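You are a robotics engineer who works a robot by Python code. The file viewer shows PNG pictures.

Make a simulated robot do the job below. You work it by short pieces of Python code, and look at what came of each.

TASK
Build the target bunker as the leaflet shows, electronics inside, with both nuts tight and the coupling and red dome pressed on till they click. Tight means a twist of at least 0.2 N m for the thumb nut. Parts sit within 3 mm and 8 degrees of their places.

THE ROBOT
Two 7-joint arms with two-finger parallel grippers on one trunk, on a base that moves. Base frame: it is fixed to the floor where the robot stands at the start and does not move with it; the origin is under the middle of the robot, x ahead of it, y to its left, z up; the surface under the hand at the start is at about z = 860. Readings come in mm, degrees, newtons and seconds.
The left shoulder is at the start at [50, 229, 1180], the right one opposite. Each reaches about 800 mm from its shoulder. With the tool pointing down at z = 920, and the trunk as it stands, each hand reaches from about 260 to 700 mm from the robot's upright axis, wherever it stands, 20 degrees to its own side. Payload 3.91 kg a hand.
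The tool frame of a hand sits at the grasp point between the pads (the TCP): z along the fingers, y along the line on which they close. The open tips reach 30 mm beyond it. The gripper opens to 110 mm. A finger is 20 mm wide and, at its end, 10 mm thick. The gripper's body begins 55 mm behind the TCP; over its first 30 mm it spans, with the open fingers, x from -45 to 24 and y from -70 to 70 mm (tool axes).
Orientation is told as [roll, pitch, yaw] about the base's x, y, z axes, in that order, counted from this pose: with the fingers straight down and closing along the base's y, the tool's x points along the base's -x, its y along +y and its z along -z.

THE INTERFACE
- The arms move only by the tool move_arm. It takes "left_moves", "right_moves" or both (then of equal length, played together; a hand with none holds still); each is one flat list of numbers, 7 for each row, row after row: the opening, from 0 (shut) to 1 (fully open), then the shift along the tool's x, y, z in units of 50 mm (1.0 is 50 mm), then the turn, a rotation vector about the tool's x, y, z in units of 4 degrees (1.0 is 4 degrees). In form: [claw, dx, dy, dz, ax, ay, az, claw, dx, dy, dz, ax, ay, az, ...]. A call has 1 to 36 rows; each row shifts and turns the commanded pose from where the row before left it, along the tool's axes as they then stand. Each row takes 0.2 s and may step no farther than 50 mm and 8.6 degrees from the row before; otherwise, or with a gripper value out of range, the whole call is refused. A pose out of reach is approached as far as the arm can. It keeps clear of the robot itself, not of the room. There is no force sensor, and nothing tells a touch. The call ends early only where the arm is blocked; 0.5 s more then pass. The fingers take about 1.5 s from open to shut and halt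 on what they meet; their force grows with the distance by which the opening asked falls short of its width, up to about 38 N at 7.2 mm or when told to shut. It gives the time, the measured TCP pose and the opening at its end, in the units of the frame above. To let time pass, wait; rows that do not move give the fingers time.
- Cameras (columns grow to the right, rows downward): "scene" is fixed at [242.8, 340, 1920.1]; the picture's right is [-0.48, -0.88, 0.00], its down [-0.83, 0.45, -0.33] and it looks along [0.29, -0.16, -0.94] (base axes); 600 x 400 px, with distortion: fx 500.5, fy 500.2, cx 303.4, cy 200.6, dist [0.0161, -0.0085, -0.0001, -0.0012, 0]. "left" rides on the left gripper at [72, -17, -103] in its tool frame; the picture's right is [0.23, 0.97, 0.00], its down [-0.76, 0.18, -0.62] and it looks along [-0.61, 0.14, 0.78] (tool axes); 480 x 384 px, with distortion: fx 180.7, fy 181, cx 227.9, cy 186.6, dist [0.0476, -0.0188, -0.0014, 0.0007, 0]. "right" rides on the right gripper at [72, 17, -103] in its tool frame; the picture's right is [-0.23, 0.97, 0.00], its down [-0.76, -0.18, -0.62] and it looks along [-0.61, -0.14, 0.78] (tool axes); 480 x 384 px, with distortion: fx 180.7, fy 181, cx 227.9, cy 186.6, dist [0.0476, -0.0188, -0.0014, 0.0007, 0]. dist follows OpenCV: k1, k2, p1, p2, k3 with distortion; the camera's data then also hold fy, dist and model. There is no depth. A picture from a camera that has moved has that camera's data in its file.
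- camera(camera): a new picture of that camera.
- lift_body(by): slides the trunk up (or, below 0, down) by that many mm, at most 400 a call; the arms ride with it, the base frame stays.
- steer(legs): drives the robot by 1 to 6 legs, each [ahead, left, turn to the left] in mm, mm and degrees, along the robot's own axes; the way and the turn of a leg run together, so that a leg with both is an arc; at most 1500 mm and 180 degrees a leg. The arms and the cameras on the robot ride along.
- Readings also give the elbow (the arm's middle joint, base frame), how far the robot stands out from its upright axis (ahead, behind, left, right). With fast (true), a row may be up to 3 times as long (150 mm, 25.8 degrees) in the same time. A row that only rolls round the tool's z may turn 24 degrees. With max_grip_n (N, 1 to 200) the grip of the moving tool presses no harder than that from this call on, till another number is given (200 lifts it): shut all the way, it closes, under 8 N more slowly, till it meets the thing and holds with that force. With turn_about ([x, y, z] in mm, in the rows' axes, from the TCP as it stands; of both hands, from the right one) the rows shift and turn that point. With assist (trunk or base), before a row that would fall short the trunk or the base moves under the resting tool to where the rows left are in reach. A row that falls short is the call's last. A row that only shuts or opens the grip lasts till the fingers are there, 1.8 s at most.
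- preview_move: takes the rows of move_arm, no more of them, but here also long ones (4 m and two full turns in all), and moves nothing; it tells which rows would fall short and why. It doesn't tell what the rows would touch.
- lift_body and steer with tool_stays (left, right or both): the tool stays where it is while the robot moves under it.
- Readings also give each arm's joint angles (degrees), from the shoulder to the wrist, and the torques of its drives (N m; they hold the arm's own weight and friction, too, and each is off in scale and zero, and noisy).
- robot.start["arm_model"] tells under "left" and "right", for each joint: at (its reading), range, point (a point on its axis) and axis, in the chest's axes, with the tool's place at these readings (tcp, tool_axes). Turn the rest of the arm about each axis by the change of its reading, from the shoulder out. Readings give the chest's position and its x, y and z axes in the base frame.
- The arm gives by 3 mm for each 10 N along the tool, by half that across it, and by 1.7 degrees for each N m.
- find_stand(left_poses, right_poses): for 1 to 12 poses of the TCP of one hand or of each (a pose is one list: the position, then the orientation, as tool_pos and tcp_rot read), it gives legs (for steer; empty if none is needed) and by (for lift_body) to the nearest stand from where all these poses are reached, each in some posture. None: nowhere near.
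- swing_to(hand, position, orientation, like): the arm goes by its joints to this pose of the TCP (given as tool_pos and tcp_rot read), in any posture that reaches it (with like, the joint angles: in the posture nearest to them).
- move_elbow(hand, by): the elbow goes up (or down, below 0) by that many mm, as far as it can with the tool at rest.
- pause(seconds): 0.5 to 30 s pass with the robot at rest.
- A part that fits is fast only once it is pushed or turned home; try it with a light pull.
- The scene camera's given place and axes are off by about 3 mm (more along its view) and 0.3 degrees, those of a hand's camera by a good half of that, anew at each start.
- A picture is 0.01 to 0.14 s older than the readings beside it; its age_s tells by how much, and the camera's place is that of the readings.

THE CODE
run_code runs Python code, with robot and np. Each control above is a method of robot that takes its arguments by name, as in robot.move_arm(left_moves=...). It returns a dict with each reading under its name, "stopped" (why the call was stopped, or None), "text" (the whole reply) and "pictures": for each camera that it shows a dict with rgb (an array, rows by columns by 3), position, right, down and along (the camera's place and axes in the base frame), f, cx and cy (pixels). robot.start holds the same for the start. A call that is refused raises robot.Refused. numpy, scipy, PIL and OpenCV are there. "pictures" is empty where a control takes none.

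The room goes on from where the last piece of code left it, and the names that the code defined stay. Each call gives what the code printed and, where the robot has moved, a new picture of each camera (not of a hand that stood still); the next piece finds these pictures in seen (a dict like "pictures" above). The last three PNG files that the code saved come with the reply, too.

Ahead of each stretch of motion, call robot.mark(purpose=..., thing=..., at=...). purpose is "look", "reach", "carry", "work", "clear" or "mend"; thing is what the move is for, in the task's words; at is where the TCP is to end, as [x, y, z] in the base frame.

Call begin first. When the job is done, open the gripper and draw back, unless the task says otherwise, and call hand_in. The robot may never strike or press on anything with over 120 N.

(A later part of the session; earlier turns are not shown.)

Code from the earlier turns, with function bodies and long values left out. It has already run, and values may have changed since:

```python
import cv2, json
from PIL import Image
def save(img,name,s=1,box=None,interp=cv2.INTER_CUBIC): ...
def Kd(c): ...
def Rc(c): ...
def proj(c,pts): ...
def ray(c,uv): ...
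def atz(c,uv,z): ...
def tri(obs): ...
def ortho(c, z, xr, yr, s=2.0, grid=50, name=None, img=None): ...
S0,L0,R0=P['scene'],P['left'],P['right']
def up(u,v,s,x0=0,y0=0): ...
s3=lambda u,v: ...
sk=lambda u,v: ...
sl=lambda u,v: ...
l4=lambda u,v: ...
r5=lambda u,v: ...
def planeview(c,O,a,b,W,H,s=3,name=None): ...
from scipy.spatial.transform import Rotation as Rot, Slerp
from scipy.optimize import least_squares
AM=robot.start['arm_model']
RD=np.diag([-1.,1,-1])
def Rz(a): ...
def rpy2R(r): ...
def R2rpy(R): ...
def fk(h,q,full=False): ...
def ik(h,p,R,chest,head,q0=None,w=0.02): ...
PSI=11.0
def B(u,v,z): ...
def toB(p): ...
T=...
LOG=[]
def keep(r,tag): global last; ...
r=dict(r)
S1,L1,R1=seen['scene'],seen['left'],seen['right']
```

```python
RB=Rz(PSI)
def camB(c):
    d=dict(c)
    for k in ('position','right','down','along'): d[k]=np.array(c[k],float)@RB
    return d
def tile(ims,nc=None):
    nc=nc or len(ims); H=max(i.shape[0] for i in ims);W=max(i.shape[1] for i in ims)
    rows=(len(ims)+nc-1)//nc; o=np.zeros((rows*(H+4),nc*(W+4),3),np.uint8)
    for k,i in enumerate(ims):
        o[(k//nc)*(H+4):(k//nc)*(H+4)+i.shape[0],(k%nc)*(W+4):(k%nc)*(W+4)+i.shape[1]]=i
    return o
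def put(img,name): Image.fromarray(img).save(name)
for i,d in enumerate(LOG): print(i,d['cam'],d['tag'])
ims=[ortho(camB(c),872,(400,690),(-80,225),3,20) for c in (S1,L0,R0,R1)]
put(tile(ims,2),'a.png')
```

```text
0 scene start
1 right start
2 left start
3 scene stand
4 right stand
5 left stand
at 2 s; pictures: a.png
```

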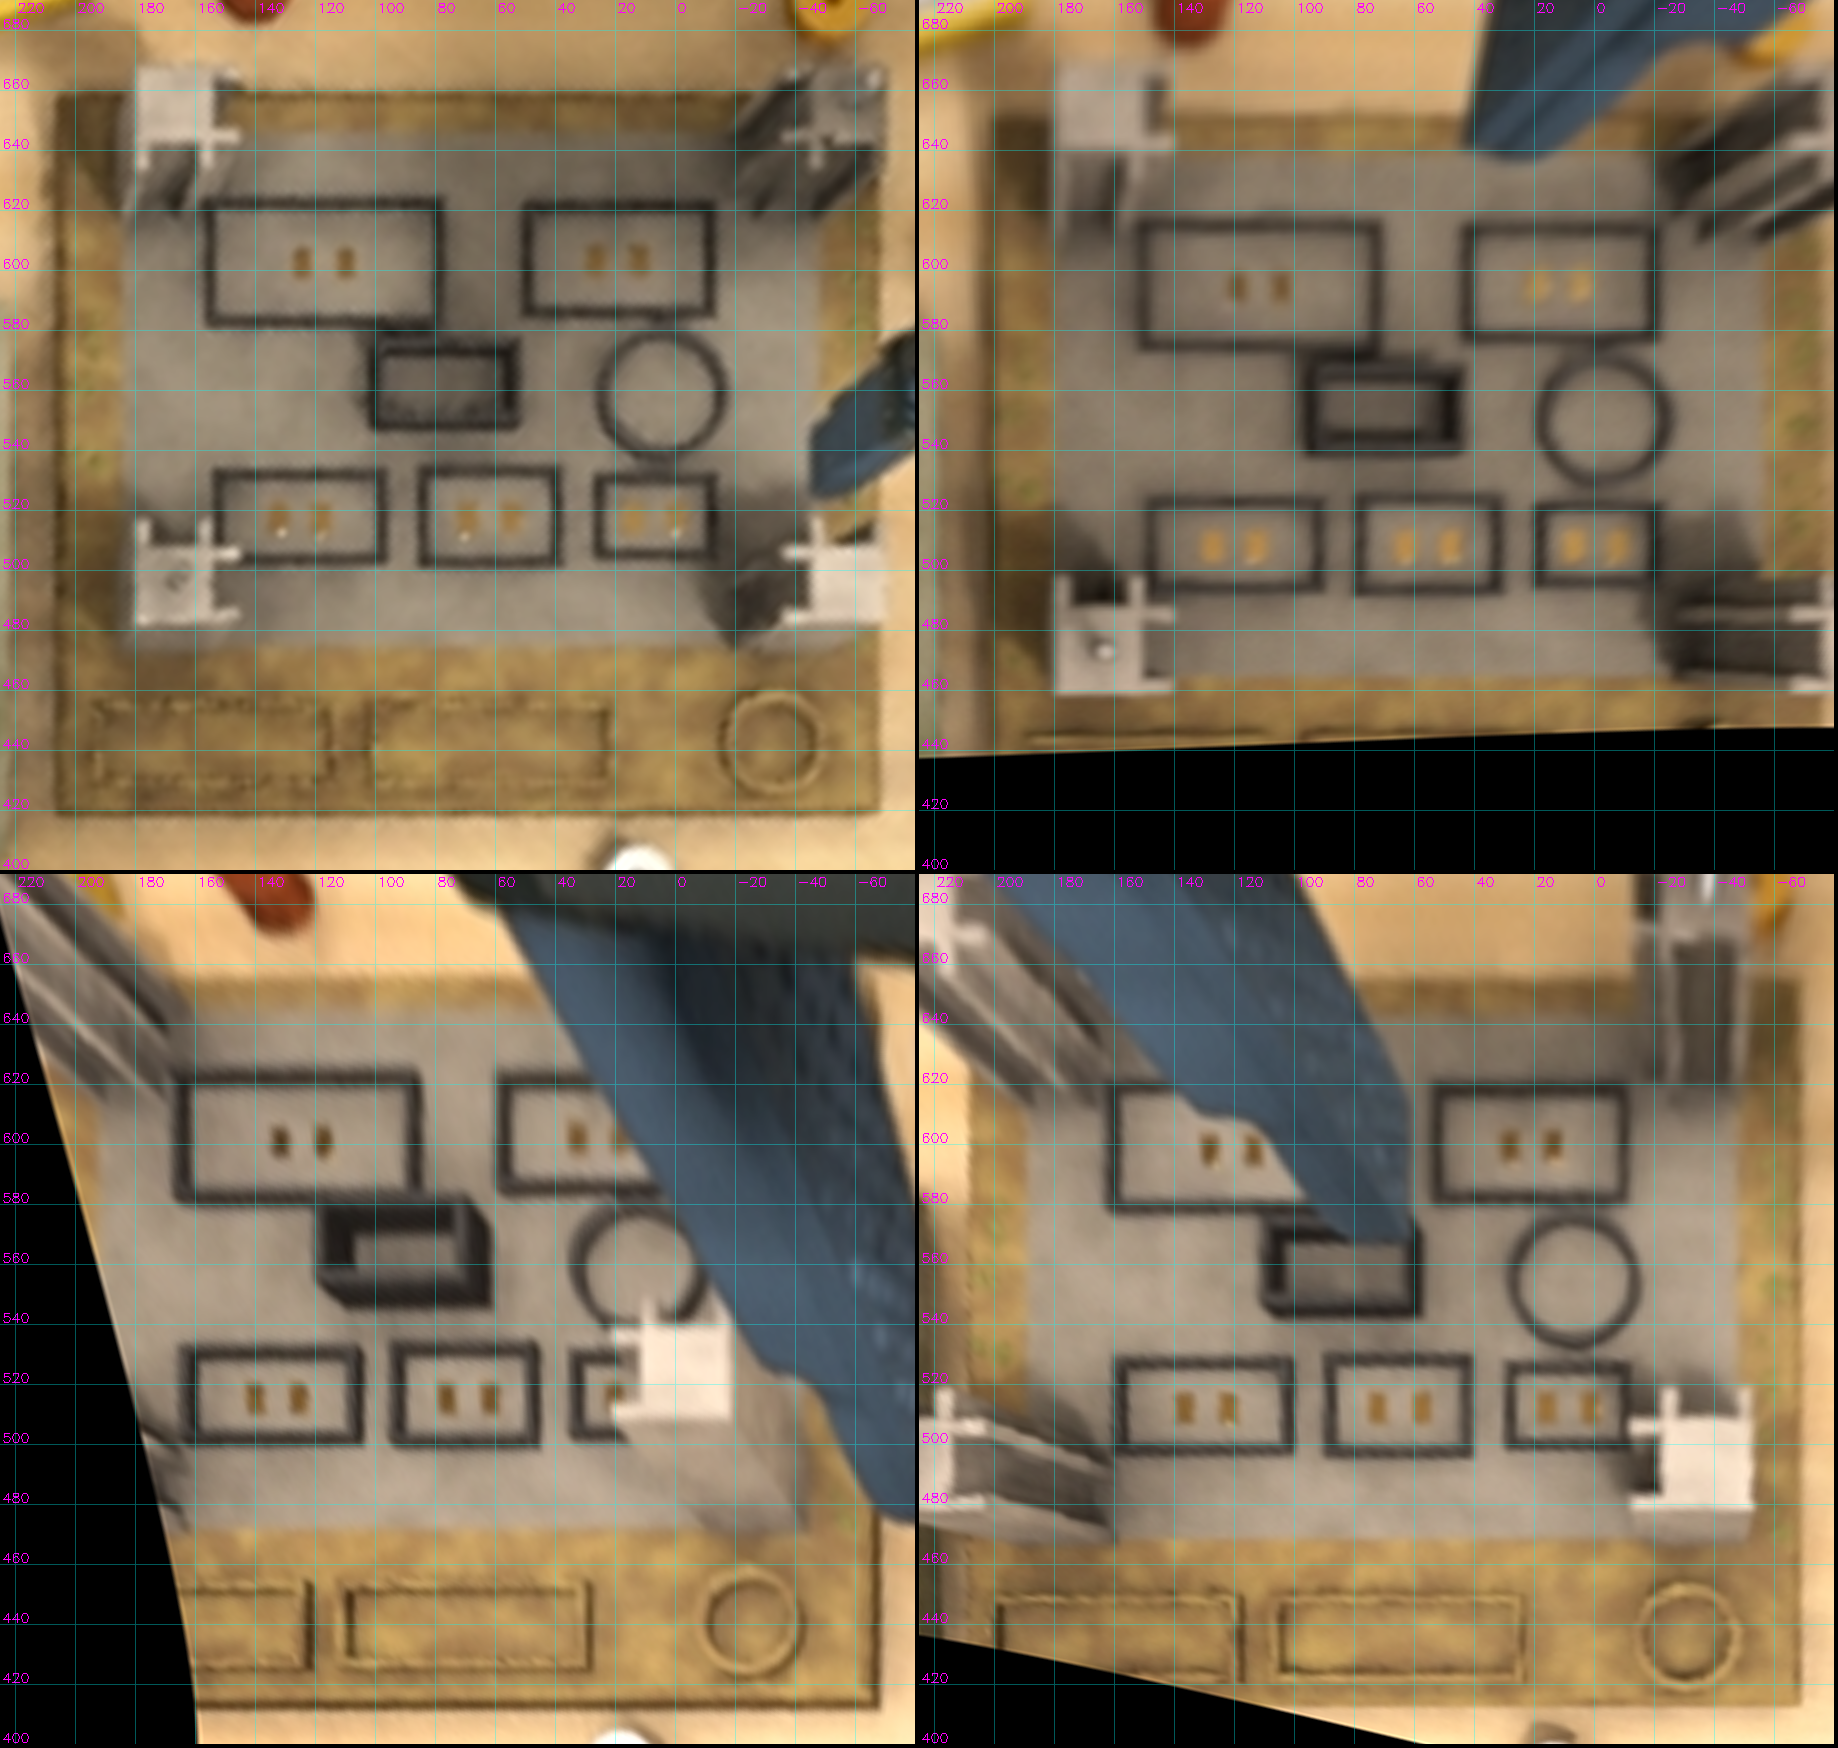

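```python
from scipy.ndimage import map_coordinates, gaussian_filter
from scipy.sparse import lil_matrix
def rv(v): return Rot.from_rotvec(np.radians(v)).as_matrix()
# nominal mounts (rows: right, down, along in tool axes)
def mount_obs(d):
    R=rpy2R(d['tr']); return R.T@(np.array(d['position'])-d['tp']), Rc(d)@R
for d in LOG:
    if d['cam']!='scene': m=mount_obs(d); print(d['cam'],m[0].round(2),m[1].round(4).tolist())
def nom(s):
    al=np.array([-0.6072,0.1420*s,0.7818]);al/=np.linalg.norm(al)
    ri=np.array([al[1],-al[0],0.])*1;ri/=np.linalg.norm(ri)
    return np.array([72.5,-17.*s,-103.4]),np.array([ri,np.cross(al,ri),al])
NOM={'left':nom(1),'right':nom(-1)}
print(NOM)
G={}; SIG={}
def par(n,v,s=None):
    if n not in G: G[n]=float(v); SIG[n]=(float(v),s)
def parv(n,v,s=None):
    for i,x in enumerate(v): par(f'{n}{i}',x,s if s is None or np.isscalar(s) else s[i])
def gv(g,n,k): return np.array([g[f'{n}{i}'] for i in range(k)])
for h in ('left','right'): parv('m_'+h,[0]*6,[1.8]*3+[0.2]*3)
parv('m_scene',[0]*6,[3,3,5,.3,.3,.3])
def tcp0(i):
    # mean of the two reports of the tool pose, in the board frame
    d=LOG[i]
    if 'T0' not in d:
        p,M=NOM[d['cam']];R1_=rpy2R(d['tr']);R2=Rc(d).T@M
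        R=Rot.from_matrix([R1_,R2]).mean().as_matrix()
        p2=np.array(d['position'])-R2@p
        d['T0']=(RB.T@((d['tp']+p2)/2),RB.T@R)
    return d['T0']
def tcp(i,g=None):
    g=g or G;p,R=tcp0(i)
    if f'i{i}_0' in g:
        e=gv(g,f'i{i}_',6);return p+e[:3],rv(e[3:])@R
    return p,R
def campose(i,g=None):
    g=g or G;d=LOG[i];e=gv(g,'m_'+d['cam'],6)
    if d['cam']=='scene':
        R=Rc(d)@RB;return np.array(d['position'])@RB+e[:3]@R,rv(e[3:])@R
    p,R=tcp(i,g);mp,M=NOM[d['cam']]
    return p+R@(mp+e[:3]),rv(e[3:])@M@R.T
def cam(i,g=None):
    p,R=campose(i,g);d=dict(LOG[i]);d.update(position=p,right=R[0],down=R[1],along=R[2]);return d
def normpt(i,uv):
    K,d=Kd(LOG[i])
    return cv2.undistortPointsIter(np.array(uv,float).reshape(-1,1,2),K,d,None,None,(3,100,1e-9)).reshape(-1,2)
# bunker model
parv('bk',[555,72,880,0])
SOCK=dict(blue=(42.5,49,40,76),yellow=(42.5,-49,36,60.5),green=(-42.5,57,31,55),black=(-42.5,-6,32,45),red=(-42.5,-61,27,38))
for n,s in SOCK.items(): parv('s_'+n,s,[0.02 if n=='blue' else 3,0.02 if n=='blue' else 3,3,3])
parv('s_ring',[-1,-63,20],3);par('rimh',1.7,1);par('padv',7.3,1)
def bkT(g,P_):
    b=gv(g,'bk',4);return np.array(P_,float)@Rz(b[3]).T+b[:3]
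PT={}; OBS=[]   # point models, observations
for n in SOCK:
    for sg in (1,-1):
        PT[f'pad_{n}{sg}']=(lambda g,n=n,sg=sg: bkT(g,[g[f's_{n}0'],g[f's_{n}1']+sg*g['padv'],0.2]))
def addpt(n,i,uv,s=0.5):
    OBS[:]=[o for o in OBS if not(o['k']=='p' and o['n']==n and o['i']==i)]
    OBS.append(dict(k='p',n=n,i=i,x=normpt(i,uv)[0],s=s,uv=uv))
def freept(n,obs,s=0.5):
    if n not in PT:
        X,_=tri([(cam(i),uv) for i,uv in obs]);parv('p_'+n,X);PT[n]=(lambda g,n=n: gv(g,'p_'+n,3))
    for i,uv in obs: addpt(n,i,uv,s)
CV={}  # curve models: f(g,t)-> points (N,3)
def res_obs(o,g,cp):
    p,R=cp;f=LOG[o['i']]['f']
    if o['k']=='p':
        X=R@(PT[o['n']](g)-p);return (X[:2]/X[2]-o['x'])*f/o['s']
    F=CV[o['n']]
    A=(F(g,o['t'],o['i'])-p)@R.T;Bq=(F(g,o['t']+1e-3,o['i'])-p)@R.T
    a=A[:,:2]/A[:,2:];b=Bq[:,:2]/Bq[:,2:];t=b-a;t/=np.linalg.norm(t,axis=1,keepdims=True)
    e=o['x']-a;return (e[:,0]*t[:,1]-e[:,1]*t[:,0])*f/o['s']
class Spy(dict):
    def __getitem__(s,k): s.used.add(k);return dict.__getitem__(s,k)
def solve(obs=None,free=None,verbose=True,it=8):
    obs=OBS if obs is None else obs
    for o in obs:
        if LOG[o['i']]['cam']!='scene': parv(f"i{o['i']}_",[0]*6,[0.5]*3+[0.07]*3)
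    deps=[]
    for o in obs:
        sp=Spy(G);sp.used=set();res_obs(o,sp,campose(o['i'],sp));deps.append(sp.used)
    names=sorted(set().union(*deps))
    if free is not None: names=[n for n in names if any(n.startswith(f) for f in free)]
    idx={n:k for k,n in enumerate(names)}
    use={n:[j for j,dp in enumerate(deps) if n in dp] for n in names}
    for _ in range(it):
        cps={i:campose(i) for i in {o['i'] for o in obs}}
        r0=[res_obs(o,G,cps[o['i']]) for o in obs];off=np.cumsum([0]+[len(x) for x in r0]);rr=np.concatenate(r0)
        J=np.zeros((len(rr),len(names)))
        for n in names:
            v=G[n];G[n]=v+1e-3;iscam=n.startswith('m_') or (n[0]=='i' and n[1].isdigit());c2={}
            for j in use[n]:
                i=obs[j]['i']
                if iscam and i not in c2: c2[i]=campose(i)
                J[off[j]:off[j+1],idx[n]]=(res_obs(obs[j],G,c2[i] if iscam else cps[i])-r0[j])/1e-3
            G[n]=v
        w=1/(1+(rr/(1.5 if _>1 else 6))**2)
        Hh=J.T@(J*w[:,None]);b=-J.T@(w*rr)
        for n in names:
            m,s=SIG[n];s=s or 1e3;Hh[idx[n],idx[n]]+=1/s**2;b[idx[n]]+=(m-G[n])/s**2
        dx=np.linalg.solve(Hh,b)
        for n in names: G[n]+=dx[idx[n]]
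        if np.abs(dx).max()<0.005 and _>2: break
    C=np.sqrt(np.diag(np.linalg.inv(Hh)));SD.update({n:C[idx[n]] for n in names})
    if verbose:
        for i in sorted({o['i'] for o in obs}):
            e=np.concatenate([r0[j]*obs[j]['s'] for j in range(len(obs)) if obs[j]['i']==i])
            print('img',i,LOG[i]['cam'],len(e),'med px',np.median(abs(e)).round(2),'rms',np.sqrt((e**2).mean()).round(2), gv(G,f'i{i}_',6).round(2) if f'i{i}_0' in G else '')
    return r0
SD={}
def show(*pre):
    for p_ in pre:
        ns=[n for n in G if n.startswith(p_)];print(p_,[round(G[n],2) for n in ns],'+-',[round(SD.get(n,0),2) for n in ns])
A6=lambda u,v:(3,up(u,v,6,110,130));B6=lambda u,v:(5,up(u,v,6));C4=lambda u,v:(4,up(u,v,4))
K6=lambda u,v:(0,up(u,v,6,230,40));L4=lambda u,v:(2,up(u,v,4));R5=lambda u,v:(1,up(u,v,5,100,0))
pads={'blue1':[A6(984,502),L4(755,431),R5(1665,714),B6(524,290),C4(1344,548)],
'blue-1':[A6(1014,481),L4(726,430),R5(1619,728),B6(468,276),C4(1311,553)],
'yellow1':[A6(1186,342),L4(557,425),R5(1364,811),B6(140,196),C4(1123,597)],
'yellow-1':[A6(1215,321),L4(528,423),B6(85,185),C4(1093,602)],
'green1':[A6(1115,688),L4(753,221),R5(1751,478),C4(1400,334)],
'green-1':[A6(1146,667),L4(721,220),R5(1700,495),C4(1359,343)],
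'black1':[A6(1248,582),L4(605,214),R5(1523,562),C4(1226,380)],
'black-1':[A6(1279,558),L4(570,211),R5(1472,579),C4(1187,388)],
'red1':[A6(1363,489),L4(474,206),C4(1084,415)],
'red-1':[A6(1392,466),L4(439,203),C4(1048,423)]}
for n,ob in pads.items():
    for i,uv in ob: addpt('pad_'+n,i,uv,0.4)
freept('roofholeR',[A6(784,759),L4(987,377),B6(940,281),C4(1669,415)],0.3)
freept('boss',[A6(670,1121),L4(1272,178),B6(1379,17)],0.4)
freept('nut1',[K6(1182,927),R5(748,591),C4(554,248)],0.3)
freept('coup',[A6(1588,735),R5(1336,233)],0.3)
freept('spk',[K6(1028,617),R5(750,903),C4(616,595)])
freept('servo',[K6(1269,390),R5(502,1040),C4(358,683)])
freept('boardBL',[(0,up(287,845,3)),L4(1375,658),B6(1621,945)],0.7)
freept('boardFR',[R5(197,668),C4(4,231)],0.7)
freept('blue',[(0,up(1018,1436,6,0,30)),L4(1211,537),B6(1346,671)])
freept('yellow',[A6(604,475),L4(938,613)])
freept('barrel',[A6(785,315),L4(792,622),B6(615,673),R5(1693,920)],0.7)
freept('leafBR',[A6(850,130),L4(697,669),B6(488,757)],0.7)
freept('studFL',[A6(1078,792),L4(834,118),C4(1762,208)],0.7)
freept('postFR',[A6(1593,423),L4(147,40),R5(1213,657),C4(905,369)],0.7)
freept('postBL',[A6(755,470),L4(873,570),B6(682,568)],0.7)
freept('plateFR',[A6(1706,547),R5(1035,457),C4(820,177)],0.7)
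freept('plateBL',[A6(716,526),L4(908,541),B6(853,577)],0.7)
solve();show('m_left','m_right','m_scene','bk')
for n in PT:
    if not n.startswith('pad'): show('p_'+n)
```

```text
right [  72.2    17.58 -103.07] [[-0.2272, 0.9738, 0.0015], [-0.7613, -0.1766, -0.6239], [-0.6073, -0.1429, 0.7815]]
left [  73.2   -17.08 -103.87] [[0.2291, 0.9734, -0.0022], [-0.7608, 0.1776, -0.6242], [-0.6072, 0.1447, 0.7812]]
right [  72.64   17.34 -104.43] [[-0.2283, 0.9736, 0.0017], [-0.7637, -0.178, -0.6205], [-0.6038, -0.143, 0.7842]]
left [  74.4   -16.41 -104.6 ] [[0.2277, 0.9737, 0.0019], [-0.7618, 0.1793, -0.6225], [-0.6065, 0.1403, 0.7826]]
{'left': (array([  72.5,  -17. , -103.4]), array([[ 0.22771625,  0.97372753,  0.        ],
       [-0.76123465,  0.1780226 , -0.62356215],
       [-0.60717964,  0.14199524,  0.78177378]])), 'right': (array([  72.5,   17. , -103.4]), array([[-0.22771625,  0.97372753,  0.        ],
       [-0.76123465, -0.1780226 , -0.62356215],
       [-0.60717964, -0.14199524,  0.78177378]]))}
img 0 scene 10 med px 0.06 rms 0.1 
img 1 right 30 med px 0.1 rms 0.21 [ 0.22 -0.22  0.32 -0.01 -0.03  0.02]
img 2 left 42 med px 0.13 rms 0.19 [ 0.02 -0.08 -0.01 -0.01 -0.01 -0.02]
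img 3 scene 42 med px 0.15 rms 0.28 
img 4 right 36 med px 0.11 rms 0.17 [-0.27  0.15 -0.25  0.02  0.02 -0.03]
img 5 left 24 med px 0.11 rms 0.18 [ 0.03  0.18 -0.03  0.02 -0.    0.02]
m_left [np.float64(-0.91), np.float64(1.36), np.float64(0.52), np.float64(0.14), np.float64(-0.07), np.float64(-0.06)] +- [np.float64(1.42), np.float64(1.4), np.float64(1.38), np.float64(0.17), np.float64(0.15), np.float64(0.13)]
m_right [np.float64(0.07), np.float64(-0.34), np.float64(-0.94), np.float64(0.07), np.float64(-0.05), np.float64(-0.15)] +- [np.float64(1.39), np.float64(1.47), np.float64(1.4), np.float64(0.16), np.float64(0.14), np.float64(0.13)]
m_scene [np.float64(0.98), np.float64(0.1), np.float64(3.32), np.float64(0.11), np.float64(-0.26), np.float64(-0.06)] +- [np.float64(2.53), np.float64(2.57), np.float64(2.8), np.float64(0.15), np.float64(0.14), np.float64(0.13)]
bk [np.float64(549.89), np.float64(66.77), np.float64(884.31), np.float64(-0.43)] +- [np.float64(1.78), np.float64(1.49), np.float64(1.99), np.float64(0.61)]
p_roofholeR [np.float64(563.13), np.float64(235.05), np.float64(888.87)] +- [np.float64(1.64), np.float64(1.44), np.float64(2.11)]
p_boss [np.float64(487.99), np.float64(339.46), np.float64(897.91)] +- [np.float64(1.55), np.float64(1.53), np.float64(2.75)]
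p_nut1 [np.float64(412.7), np.float64(-163.63), np.float64(883.15)] +- [np.float64(1.59), np.float64(1.76), np.float64(2.27)]
p_coup [np.float64(390.63), np.float64(12.49), np.float64(882.37)] +- [np.float64(1.47), np.float64(1.5), np.float64(2.14)]
p_spk [np.float64(540.29), np.float64(-208.66), np.float64(879.51)] +- [np.float64(2.15), np.float64(2.21), np.float64(3.18)]
p_servo [np.float64(544.13), np.float64(-331.03), np.float64(908.64)] +- [np.float64(2.21), np.float64(2.82), np.float64(3.02)]
p_boardBL [np.float64(719.31), np.float64(497.9), np.float64(871.16)] +- [np.float64(3.15), np.float64(2.83), np.float64(5.32)]
p_boardFR [np.float64(361.28), np.float64(-361.67), np.float64(869.51)] +- [np.float64(1.89), np.float64(3.62), np.float64(3.94)]
p_blue [np.float64(635.83), np.float64(363.85), np.float64(889.5)] +- [np.float64(2.22), np.float64(1.8), np.float64(4.22)]
p_yellow [np.float64(690.55), np.float64(220.45), np.float64(881.33)] +- [np.float64(4.41), np.float64(1.74), np.float64(9.07)]
p_barrel [np.float64(688.24), np.float64(136.42), np.float64(902.35)] +- [np.float64(2.13), np.float64(1.65), np.float64(2.35)]
p_leafBR [np.float64(747.21), np.float64(64.96), np.float64(865.06)] +- [np.float64(3.19), np.float64(2.67), np.float64(4.78)]
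p_studFL [np.float64(476.73), np.float64(172.64), np.float64(965.23)] +- [np.float64(1.48), np.float64(1.48), np.float64(2.1)]
p_postFR [np.float64(465.45), np.float64(-48.25), np.float64(942.73)] +- [np.float64(1.54), np.float64(1.57), np.float64(2.0)]
p_postBL [np.float64(635.09), np.float64(184.17), np.float64(945.76)] +- [np.float64(2.14), np.float64(1.82), np.float64(3.61)]
p_plateFR [np.float64(414.76), np.float64(-67.51), np.float64(876.03)] +- [np.float64(1.63), np.float64(1.69), np.float64(3.18)]
p_plateBL [np.float64(650.29), np.float64(200.88), np.float64(873.8)] +- [np.float64(2.62), np.float64(1.94), np.float64(5.28)]
at 2 s; pictures: none, as the robot has not moved
```

```python
def show(*pre):
    for p_ in pre:
        ns=[n for n in G if n.startswith(p_)];print(p_,[round(float(G[n]),2) for n in ns],'+-',[round(float(SD.get(n,0)),2) for n in ns])
put(tile([ortho(cam(i),887,(580,740),(110,440),4,20) for i in (0,3,2,5)],1)[:, :],'a.png')
put(tile([ortho(cam(i),883,(360,740),(-370,-30),2.6,20) for i in (0,3,1,4)],2),'b.png')
```

```text
at 2 s; pictures: b.png
```

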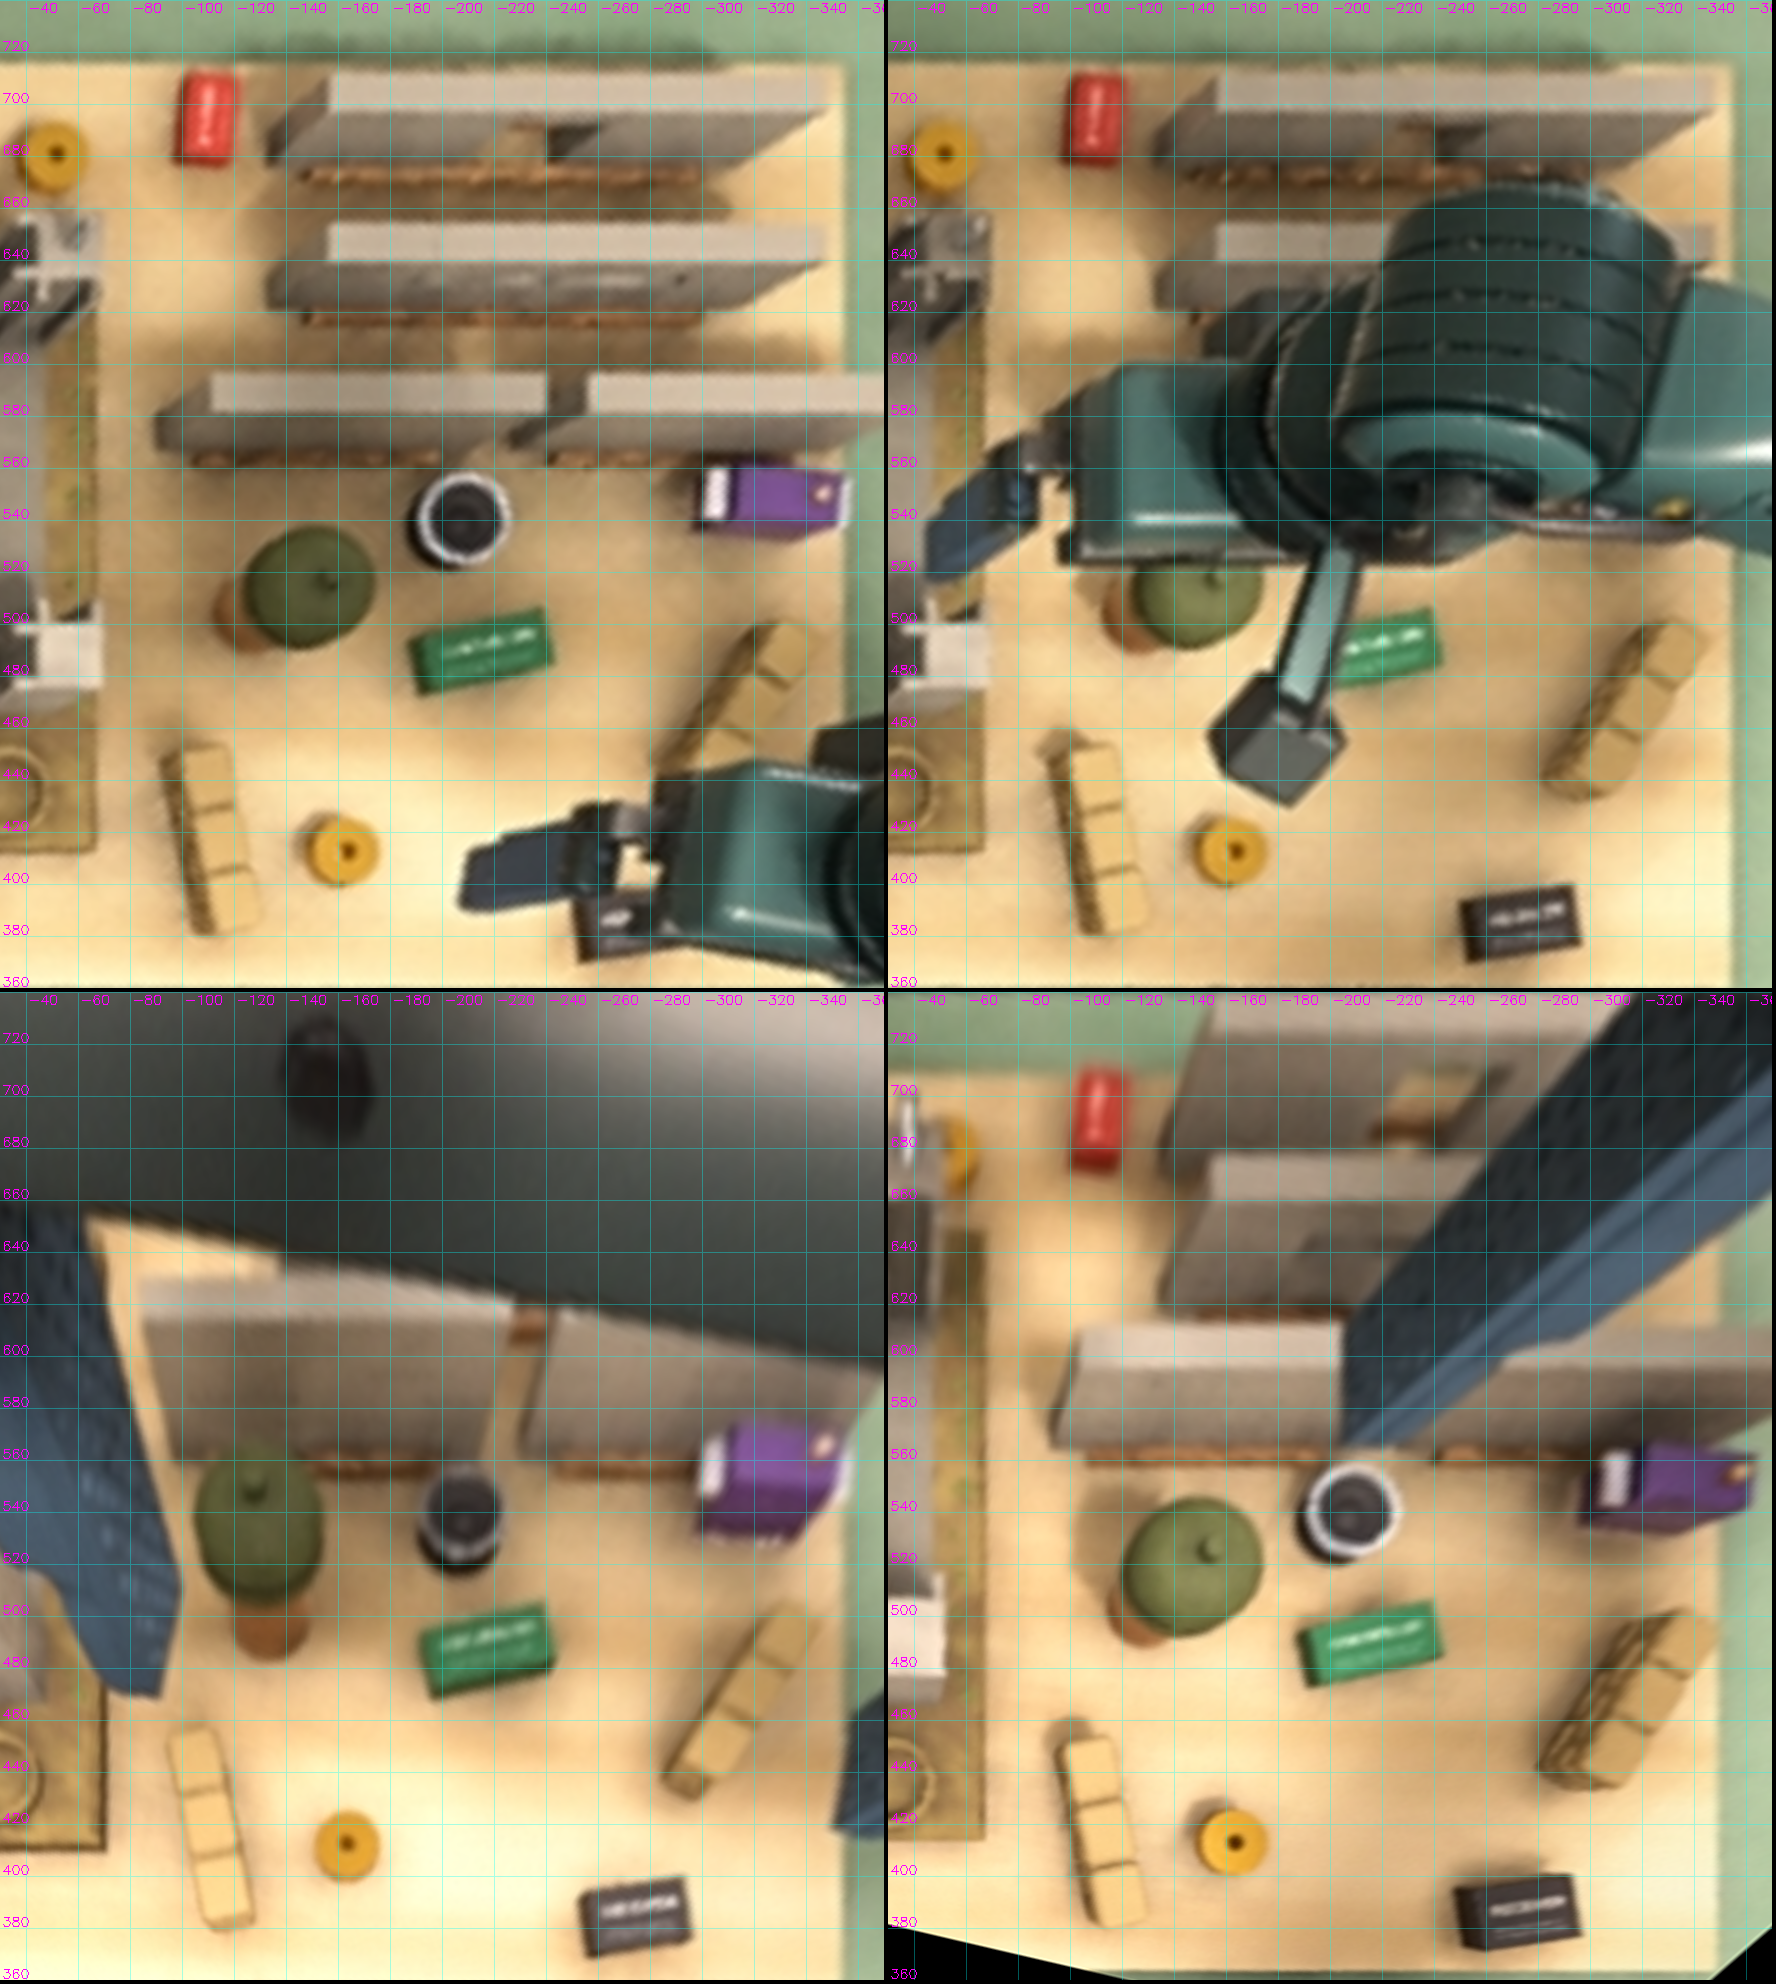

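```python
def toolcam(i,g=None):
    g=g or G;d=dict(LOG[i]);e=gv(g,'m_'+d['cam'],6);mp,M=NOM[d['cam']];R=rv(e[3:])@M
    d.update(position=mp+e[:3],right=R[0],down=R[1],along=R[2]);return d
def gridview(c,O,a,b,ar,br,s=6,grid=10,gam=1):
    # picture right = a, picture down = b
    A_=ar[0]+(np.arange(int((ar[1]-ar[0])*s))+.5)/s;B_=br[0]+(np.arange(int((br[1]-br[0])*s))+.5)/s
    U,V=np.meshgrid(A_,B_);pts=np.array(O,float)+U.ravel()[:,None]*np.array(a)+V.ravel()[:,None]*np.array(b)
    uv=np.nan_to_num(proj(c,pts),nan=-10).reshape(*U.shape,2).astype(np.float32)
    o=cv2.remap(c['rgb'],uv[...,0],uv[...,1],cv2.INTER_CUBIC);o=(255*(o/255.)**gam).astype(np.uint8);o2=o.copy()
    for x in range(int(np.ceil(ar[0]/grid))*grid,int(ar[1])+1,grid):
        q=int(round((x-ar[0])*s));cv2.line(o2,(q,0),(q,o.shape[0]),(0,255,255),1)
        for im in(o,o2):cv2.putText(im,str(x),(q+2,12),0,0.45,(255,0,255),1)
    for y in range(int(np.ceil(br[0]/grid))*grid,int(br[1])+1,grid):
        q=int(round((y-br[0])*s));cv2.line(o2,(0,q),(o.shape[1],q),(0,255,255),1)
        for im in(o,o2):cv2.putText(im,str(y),(2,q-2),0,0.45,(255,0,255),1)
    return cv2.addWeighted(o,0.7,o2,0.3,0)
put(tile([gridview(toolcam(i),[10,0,0],[0,1,0],[0,0,-1],(-110,110),(-45,70),7,10,0.6) for i in (4,5)],1),'a.png')
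put(tile([ortho(cam(i),887,(580,740),(170,440),3.4,20) for i in (0,3,2,5)],2),'b.png')
```

```text
at 2 s; pictures: a.png, b.png
```

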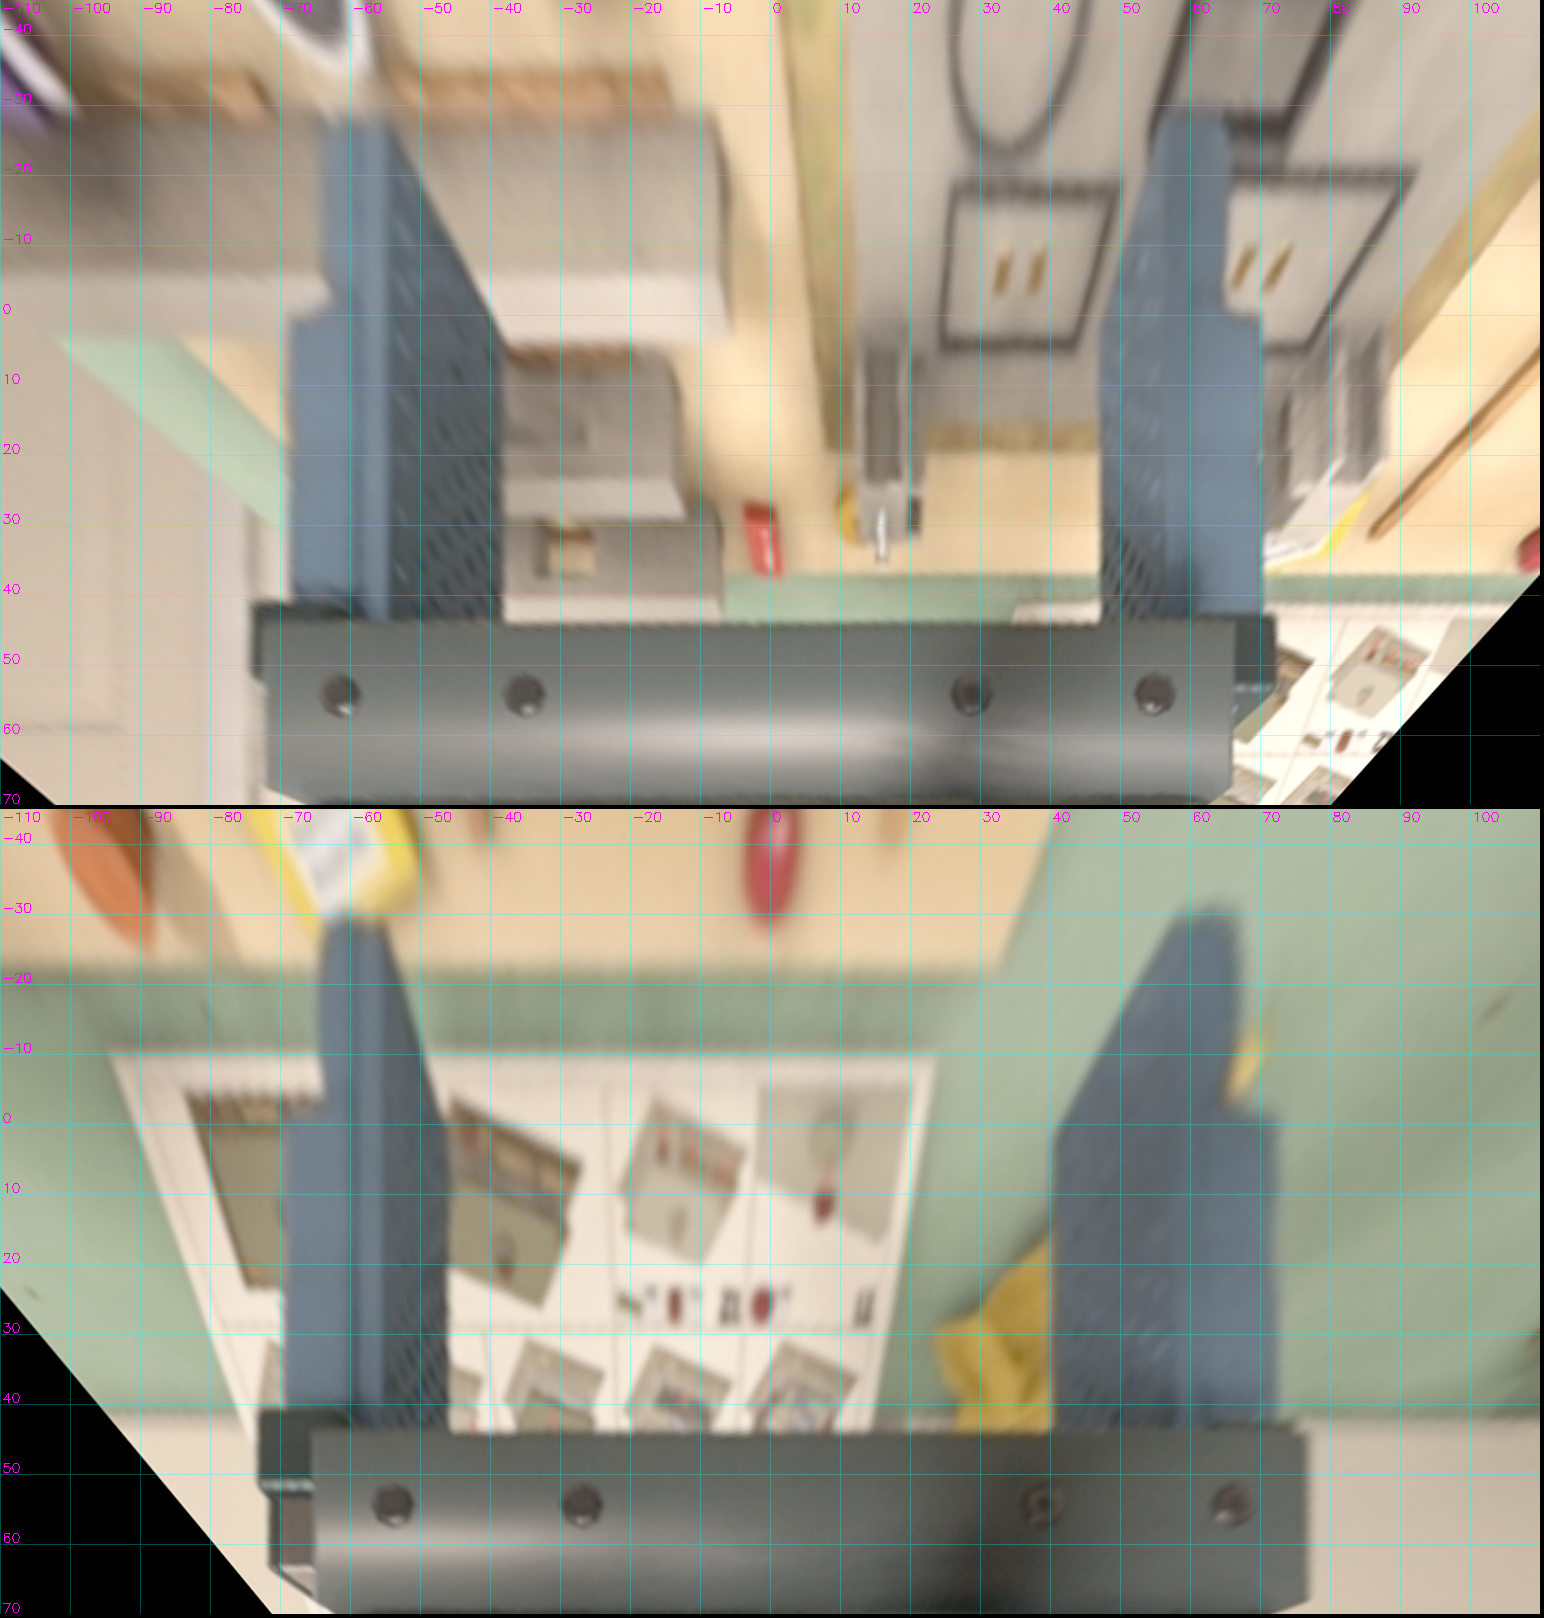

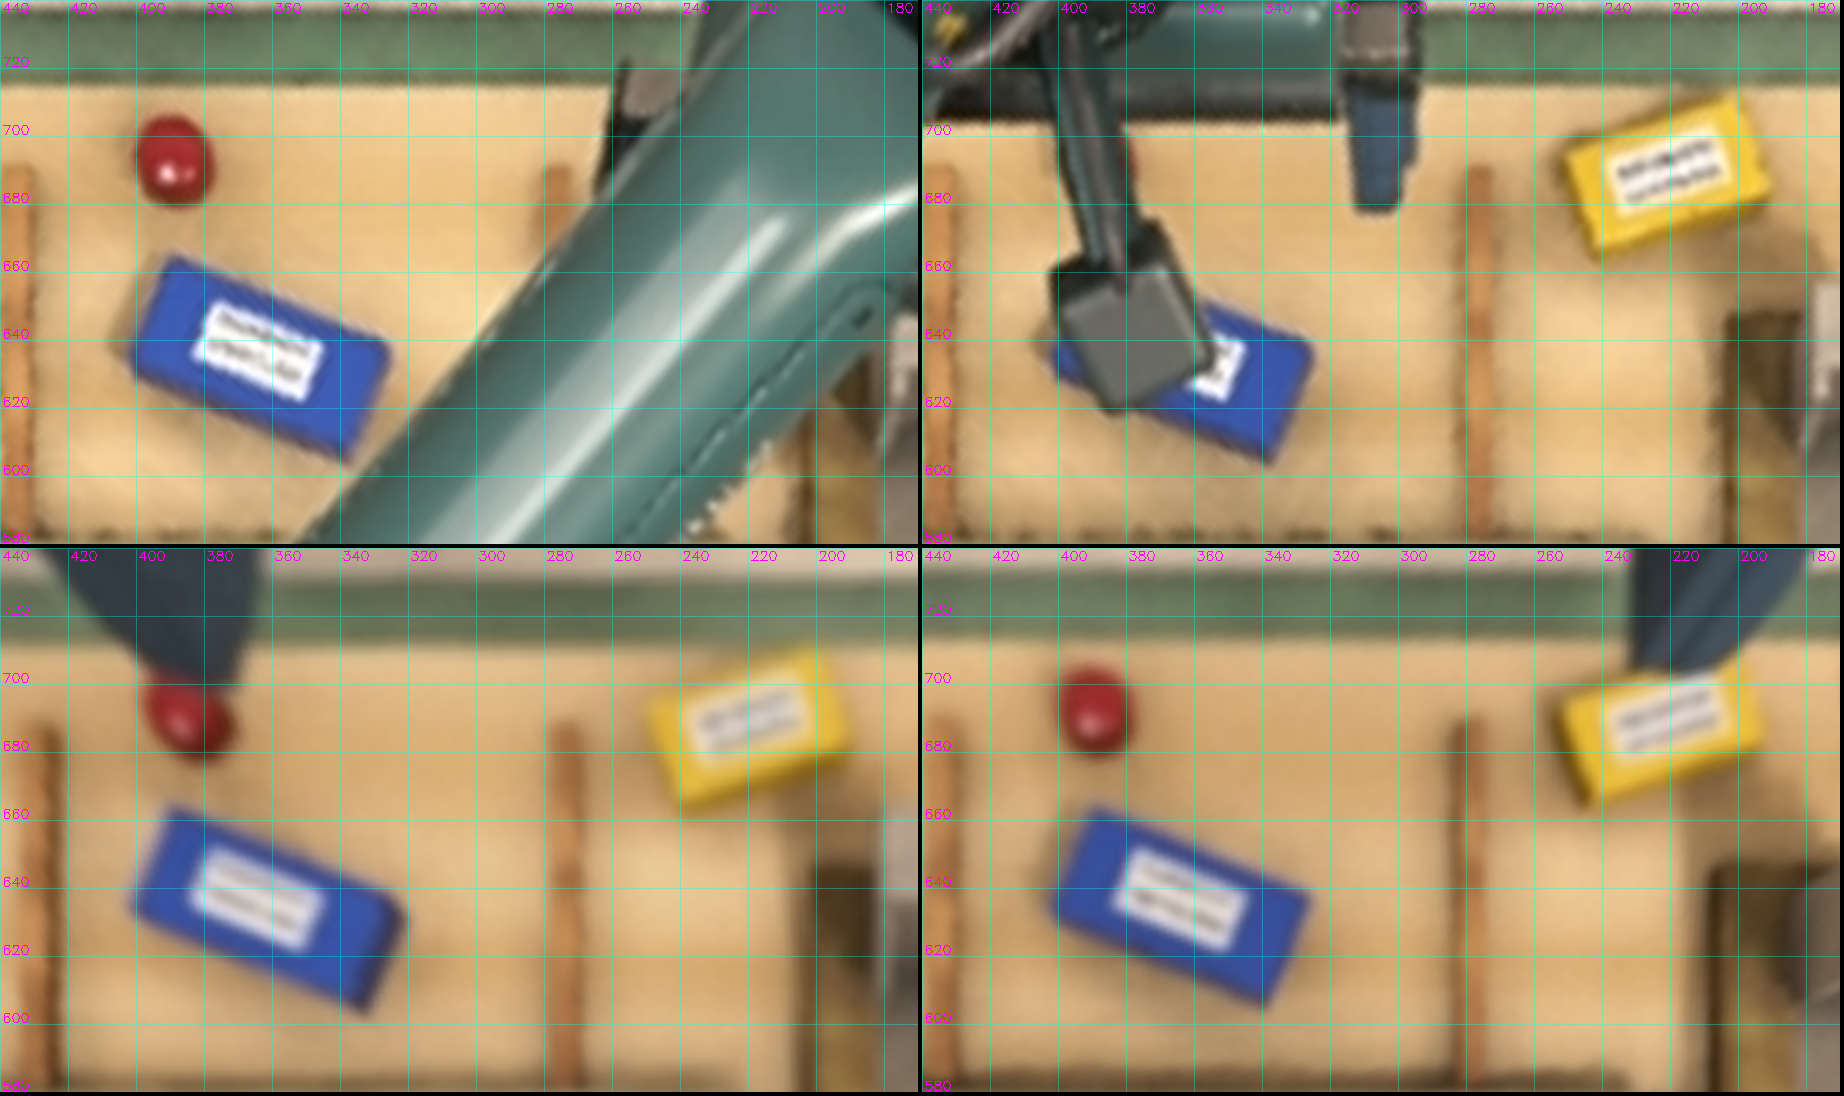

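```python
def RT(yaw,pitch=0,roll=0): return rpy2R([roll,pitch,yaw])   # in board axes
def yawof(R): return R2rpy(R)[2]
def meas(h,r=None):
    r=r or last;return np.array(r[h+'_tool_pos'])@RB,RB.T@rpy2R(r[h+'_tcp_rot'])
cmd={}
for h,i in (('left',5),('right',4)):
    p,R=tcp(i);cmd[h]=[p.copy(),RT(0.05),1.0];print(h,p,R2rpy(R),meas(h)[0])
def W(p=None,R=None,g=None,v=42,r=30,w=8.0): return dict(p=p,R=R,g=g,v=v,r=r,w=w)
def path(h,wps,N=None):
    p,R,g=cmd[h];Ps=[np.array(p,float)];Rs=[R];Gs=[g]
    for w in wps:
        Ps.append(Ps[-1] if w['p'] is None else np.array(w['p'],float))
        Rs.append(Rs[-1] if w['R'] is None else (RT(w['R']) if np.isscalar(w['R']) else w['R']))
        Gs.append(Gs[-1] if w['g'] is None else w['g']/110.)
    n=len(wps);L=[np.linalg.norm(Ps[k+1]-Ps[k]) for k in range(n)];M=60
    pts=[];rs=[];gs=[];vs=[];ws=[]
    rad=[0]+[min(wps[k]['r'],L[k]*(0.9 if k==0 else 0.49),L[k+1]*(0.9 if k==n-2 else 0.49)) for k in range(n-1)]+[0]
    for k in range(n):
        dv=Rot.from_matrix(Rs[k].T@Rs[k+1]).as_rotvec()
        for t in (np.arange(M+1)/M)[(0 if k==0 else 1):]:
            q=Ps[k]+(Ps[k+1]-Ps[k])*t
            for c,s in ((k,t*L[k]),(k+1,(t-1)*L[k])):
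                if rad[c]>1e-6 and abs(s)<rad[c]:
                    a=Ps[c]-(Ps[c]-Ps[c-1])/L[c-1]*rad[c];b=Ps[c]+(Ps[c+1]-Ps[c])/L[c]*rad[c];u=(s/rad[c]+1)/2
                    q=(1-u)**2*a+2*u*(1-u)*Ps[c]+u*u*b
            pts.append(q);rs.append(Rs[k]@Rot.from_rotvec(dv*t).as_matrix());gs.append(Gs[k]+(Gs[k+1]-Gs[k])*t);vs.append(wps[k]['v']);ws.append(wps[k]['w'])
    pts=np.array(pts);RR=Rot.from_matrix(rs);gs=np.array(gs)
    cost=np.maximum.reduce([np.linalg.norm(np.diff(pts,axis=0),axis=1)/np.array(vs[1:]),np.degrees((RR[:-1].inv()*RR[1:]).magnitude())/np.array(ws[1:]),np.abs(np.diff(gs))/0.13,np.full(len(gs)-1,1e-6)])
    S=np.r_[0,np.cumsum(cost)]
    prof=lambda N:np.minimum.reduce([np.ones(N),(np.arange(N)+1)/2.0,(N-np.arange(N))/2.5])
    N0=1
    while prof(N0).sum()<S[-1]: N0+=1
    N=max(N or 0,N0);s=np.cumsum(prof(N));s=np.minimum(s/s[-1]*S[-1],S[-1]);sl_=Slerp(S,RR)
    return [(np.array([np.interp(x,S,pts[:,j]) for j in range(3)]),sl_(x).as_matrix(),float(np.interp(x,S,gs))) for x in s]
def rows(h,seq):
    p,R,g=cmd[h];out=[]
    for q,Q,gg in seq:
        out+= [float(np.clip(gg,0,1))]+(R.T@(q-p)/50).tolist()+(np.degrees(Rot.from_matrix(R.T@Q).as_rotvec())/4).tolist();p,R=q,Q
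    return out
def report(r,hs):
    for h in hs:
        p,R=meas(h,r);print(h,'at',p.round(1),R2rpy(R).round(2),'err',(p-cmd[h][0]).round(1),np.degrees(Rot.from_matrix(R@cmd[h][1].T).as_rotvec()).round(2),'grip',r[h+'_grip_width'],'\n    q',r[h+'_joint angles'],'tq',r[h+'_joint torques'])
    print('t',r['time'],'stopped',r['stopped'],'chest z',r['chest position'][2])
def run(seqs,tag='',preview=False,quiet=False,**kw):
    N=max(len(s) for s in seqs.values())
    seqs={h:s+[s[-1]]*(N-len(s)) for h,s in seqs.items()}
    if preview:
        r=robot.preview_move(**{h+'_moves':rows(h,s[:36]) for h,s in seqs.items()});print(N,'rows:',r['text']);return r
    for a in range(0,N,36):
        r=robot.move_arm(**{h+'_moves':rows(h,s[a:a+36]) for h,s in seqs.items()},**kw)
        for h,s in seqs.items(): cmd[h]=list(s[a:a+36][-1])
        n0=len(LOG);keep(r,tag)
        for i in range(n0,len(LOG)):
            if LOG[i]['cam']!='scene': LOG[i]['cmd']=[np.copy(x) for x in cmd[LOG[i]['cam']]]
        if r['stopped']: print('STOPPED',r['text']);break
    if not quiet: report(r,seqs.keys());print('rows',N,'pics',[(i,LOG[i]['cam']) for i in range(n0,len(LOG))])
    return r
def go(tag='',left=None,right=None,preview=False,sync=True,**kw):
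    w={h:x for h,x in (('left',left),('right',right)) if x}
    seqs={h:path(h,x) for h,x in w.items()}
    if sync and len(w)==2:
        N=max(len(s) for s in seqs.values());seqs={h:path(h,x,N) for h,x in w.items()}
    return run(seqs,tag,preview,**kw)
def mark(purpose,thing,p): robot.mark(purpose=purpose,thing=thing,at=B(*p).round().tolist())
def snap(c,tag=''):
    r=robot.camera(camera=c);n0=len(LOG)
    if c!='scene' and c+'_tool_pos' not in r: r={**last,**r}
    l0=last;keep(r,tag)
    if 'left_tool_pos' not in r: globals()['last']=l0
    if c!='scene': LOG[-1]['cmd']=[np.copy(x) for x in cmd[c]]
    return len(LOG)-1
mv=dict(left=[W([635,364,955],66,56)],right=[W([488,-213,1040],-60,60),W([488,-213,965],-78,46)])
go(preview=True,**mv);
```

```text
left [ 597.36573199  361.63897911 1164.91994005] [-0.04402355  0.0193328   0.01644033] [ 598.32678893  361.2714404  1164.4       ]
right [ 489.03975548  -51.61544702 1093.02391088] [-0.00466765  0.03702546  0.055148  ] [ 489.59751578  -51.87265694 1092.9       ]
12 rows: every row is in reach
at 2 s; pictures: scene
```

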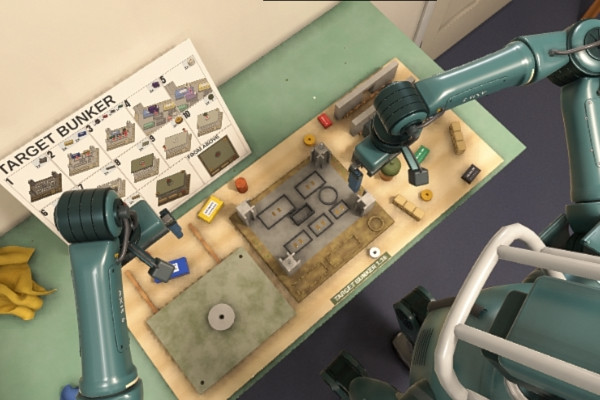

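```python
mark('reach','blue module (the right hand waits over the green module)',[635,364,955])
r=go('pre_blue',**mv)
print(r['text'])
```

```text
left at [635.1 363.7 955.1] [ 0.1  0.2 65.8] err [ 0.1 -0.3  0.1] [-0.14  0.17 -0.2 ] grip 55.8 
    q [89.9, 45.8, -96.1, 76.1, -88.4, 84.2, -83.8] tq [14.91, -0.06, 6.8, -0.21, 0.09, 0.1, 0.06]
right at [ 489.1 -214.2  964.1] [  0.   0. -78.] err [ 1.1 -1.2 -0.9] [0. 0. 0.] grip 45.9 
    q [100.8, 63.2, -107.3, 116.8, -89.1, 81.0, -49.2] tq [9.8, -1.61, 5.96, -0.73, -0.01, -0.03, 0.01]
t 4.7 stopped None chest z 1178.1
rows 12 pics []
time: 4.7
left_tool_pos: [554.0, 478.2, 955.1]
left_tcp_rot: [0.1, 0.2, 76.8]
left_grip_width: 55.8
left_joint angles: [89.9, 45.8, -96.1, 76.1, -88.4, 84.2, -83.8]
left_joint torques: [14.91, -0.06, 6.8, -0.21, 0.09, 0.1, 0.06]
left_elbow: [267.0, 556.8, 1176.3]
right_tool_pos: [521.0, -116.9, 964.1]
right_tcp_rot: [0.0, 0.0, -67.0]
right_grip_width: 45.9
right_joint angles: [100.8, 63.2, -107.3, 116.8, -89.1, 81.0, -49.2]
right_joint torques: [9.8, -1.61, 5.96, -0.73, -0.01, -0.03, 0.01]
right_elbow: [370.0, -374.0, 1203.0]
left joints allow a turn about the tool's z of: [80.0, -250.0]
right joints allow a turn about the tool's z of: [220.0, -120.0]
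trunk travel left (down, up): [-400.0, 103.0]
robot x, y, heading: [76.7, 76.8, 11.1]
stands out: [609.0, 295.0, 500.0, 564.0]
chest position: [74.9, 74.6, 1178.1]
chest axes: [[0.9815, 0.1913, 0.0], [-0.1913, 0.9815, 0.0], [0.0, 0.0, 1.0]]
at 5 s; pictures: scene, right, left
```

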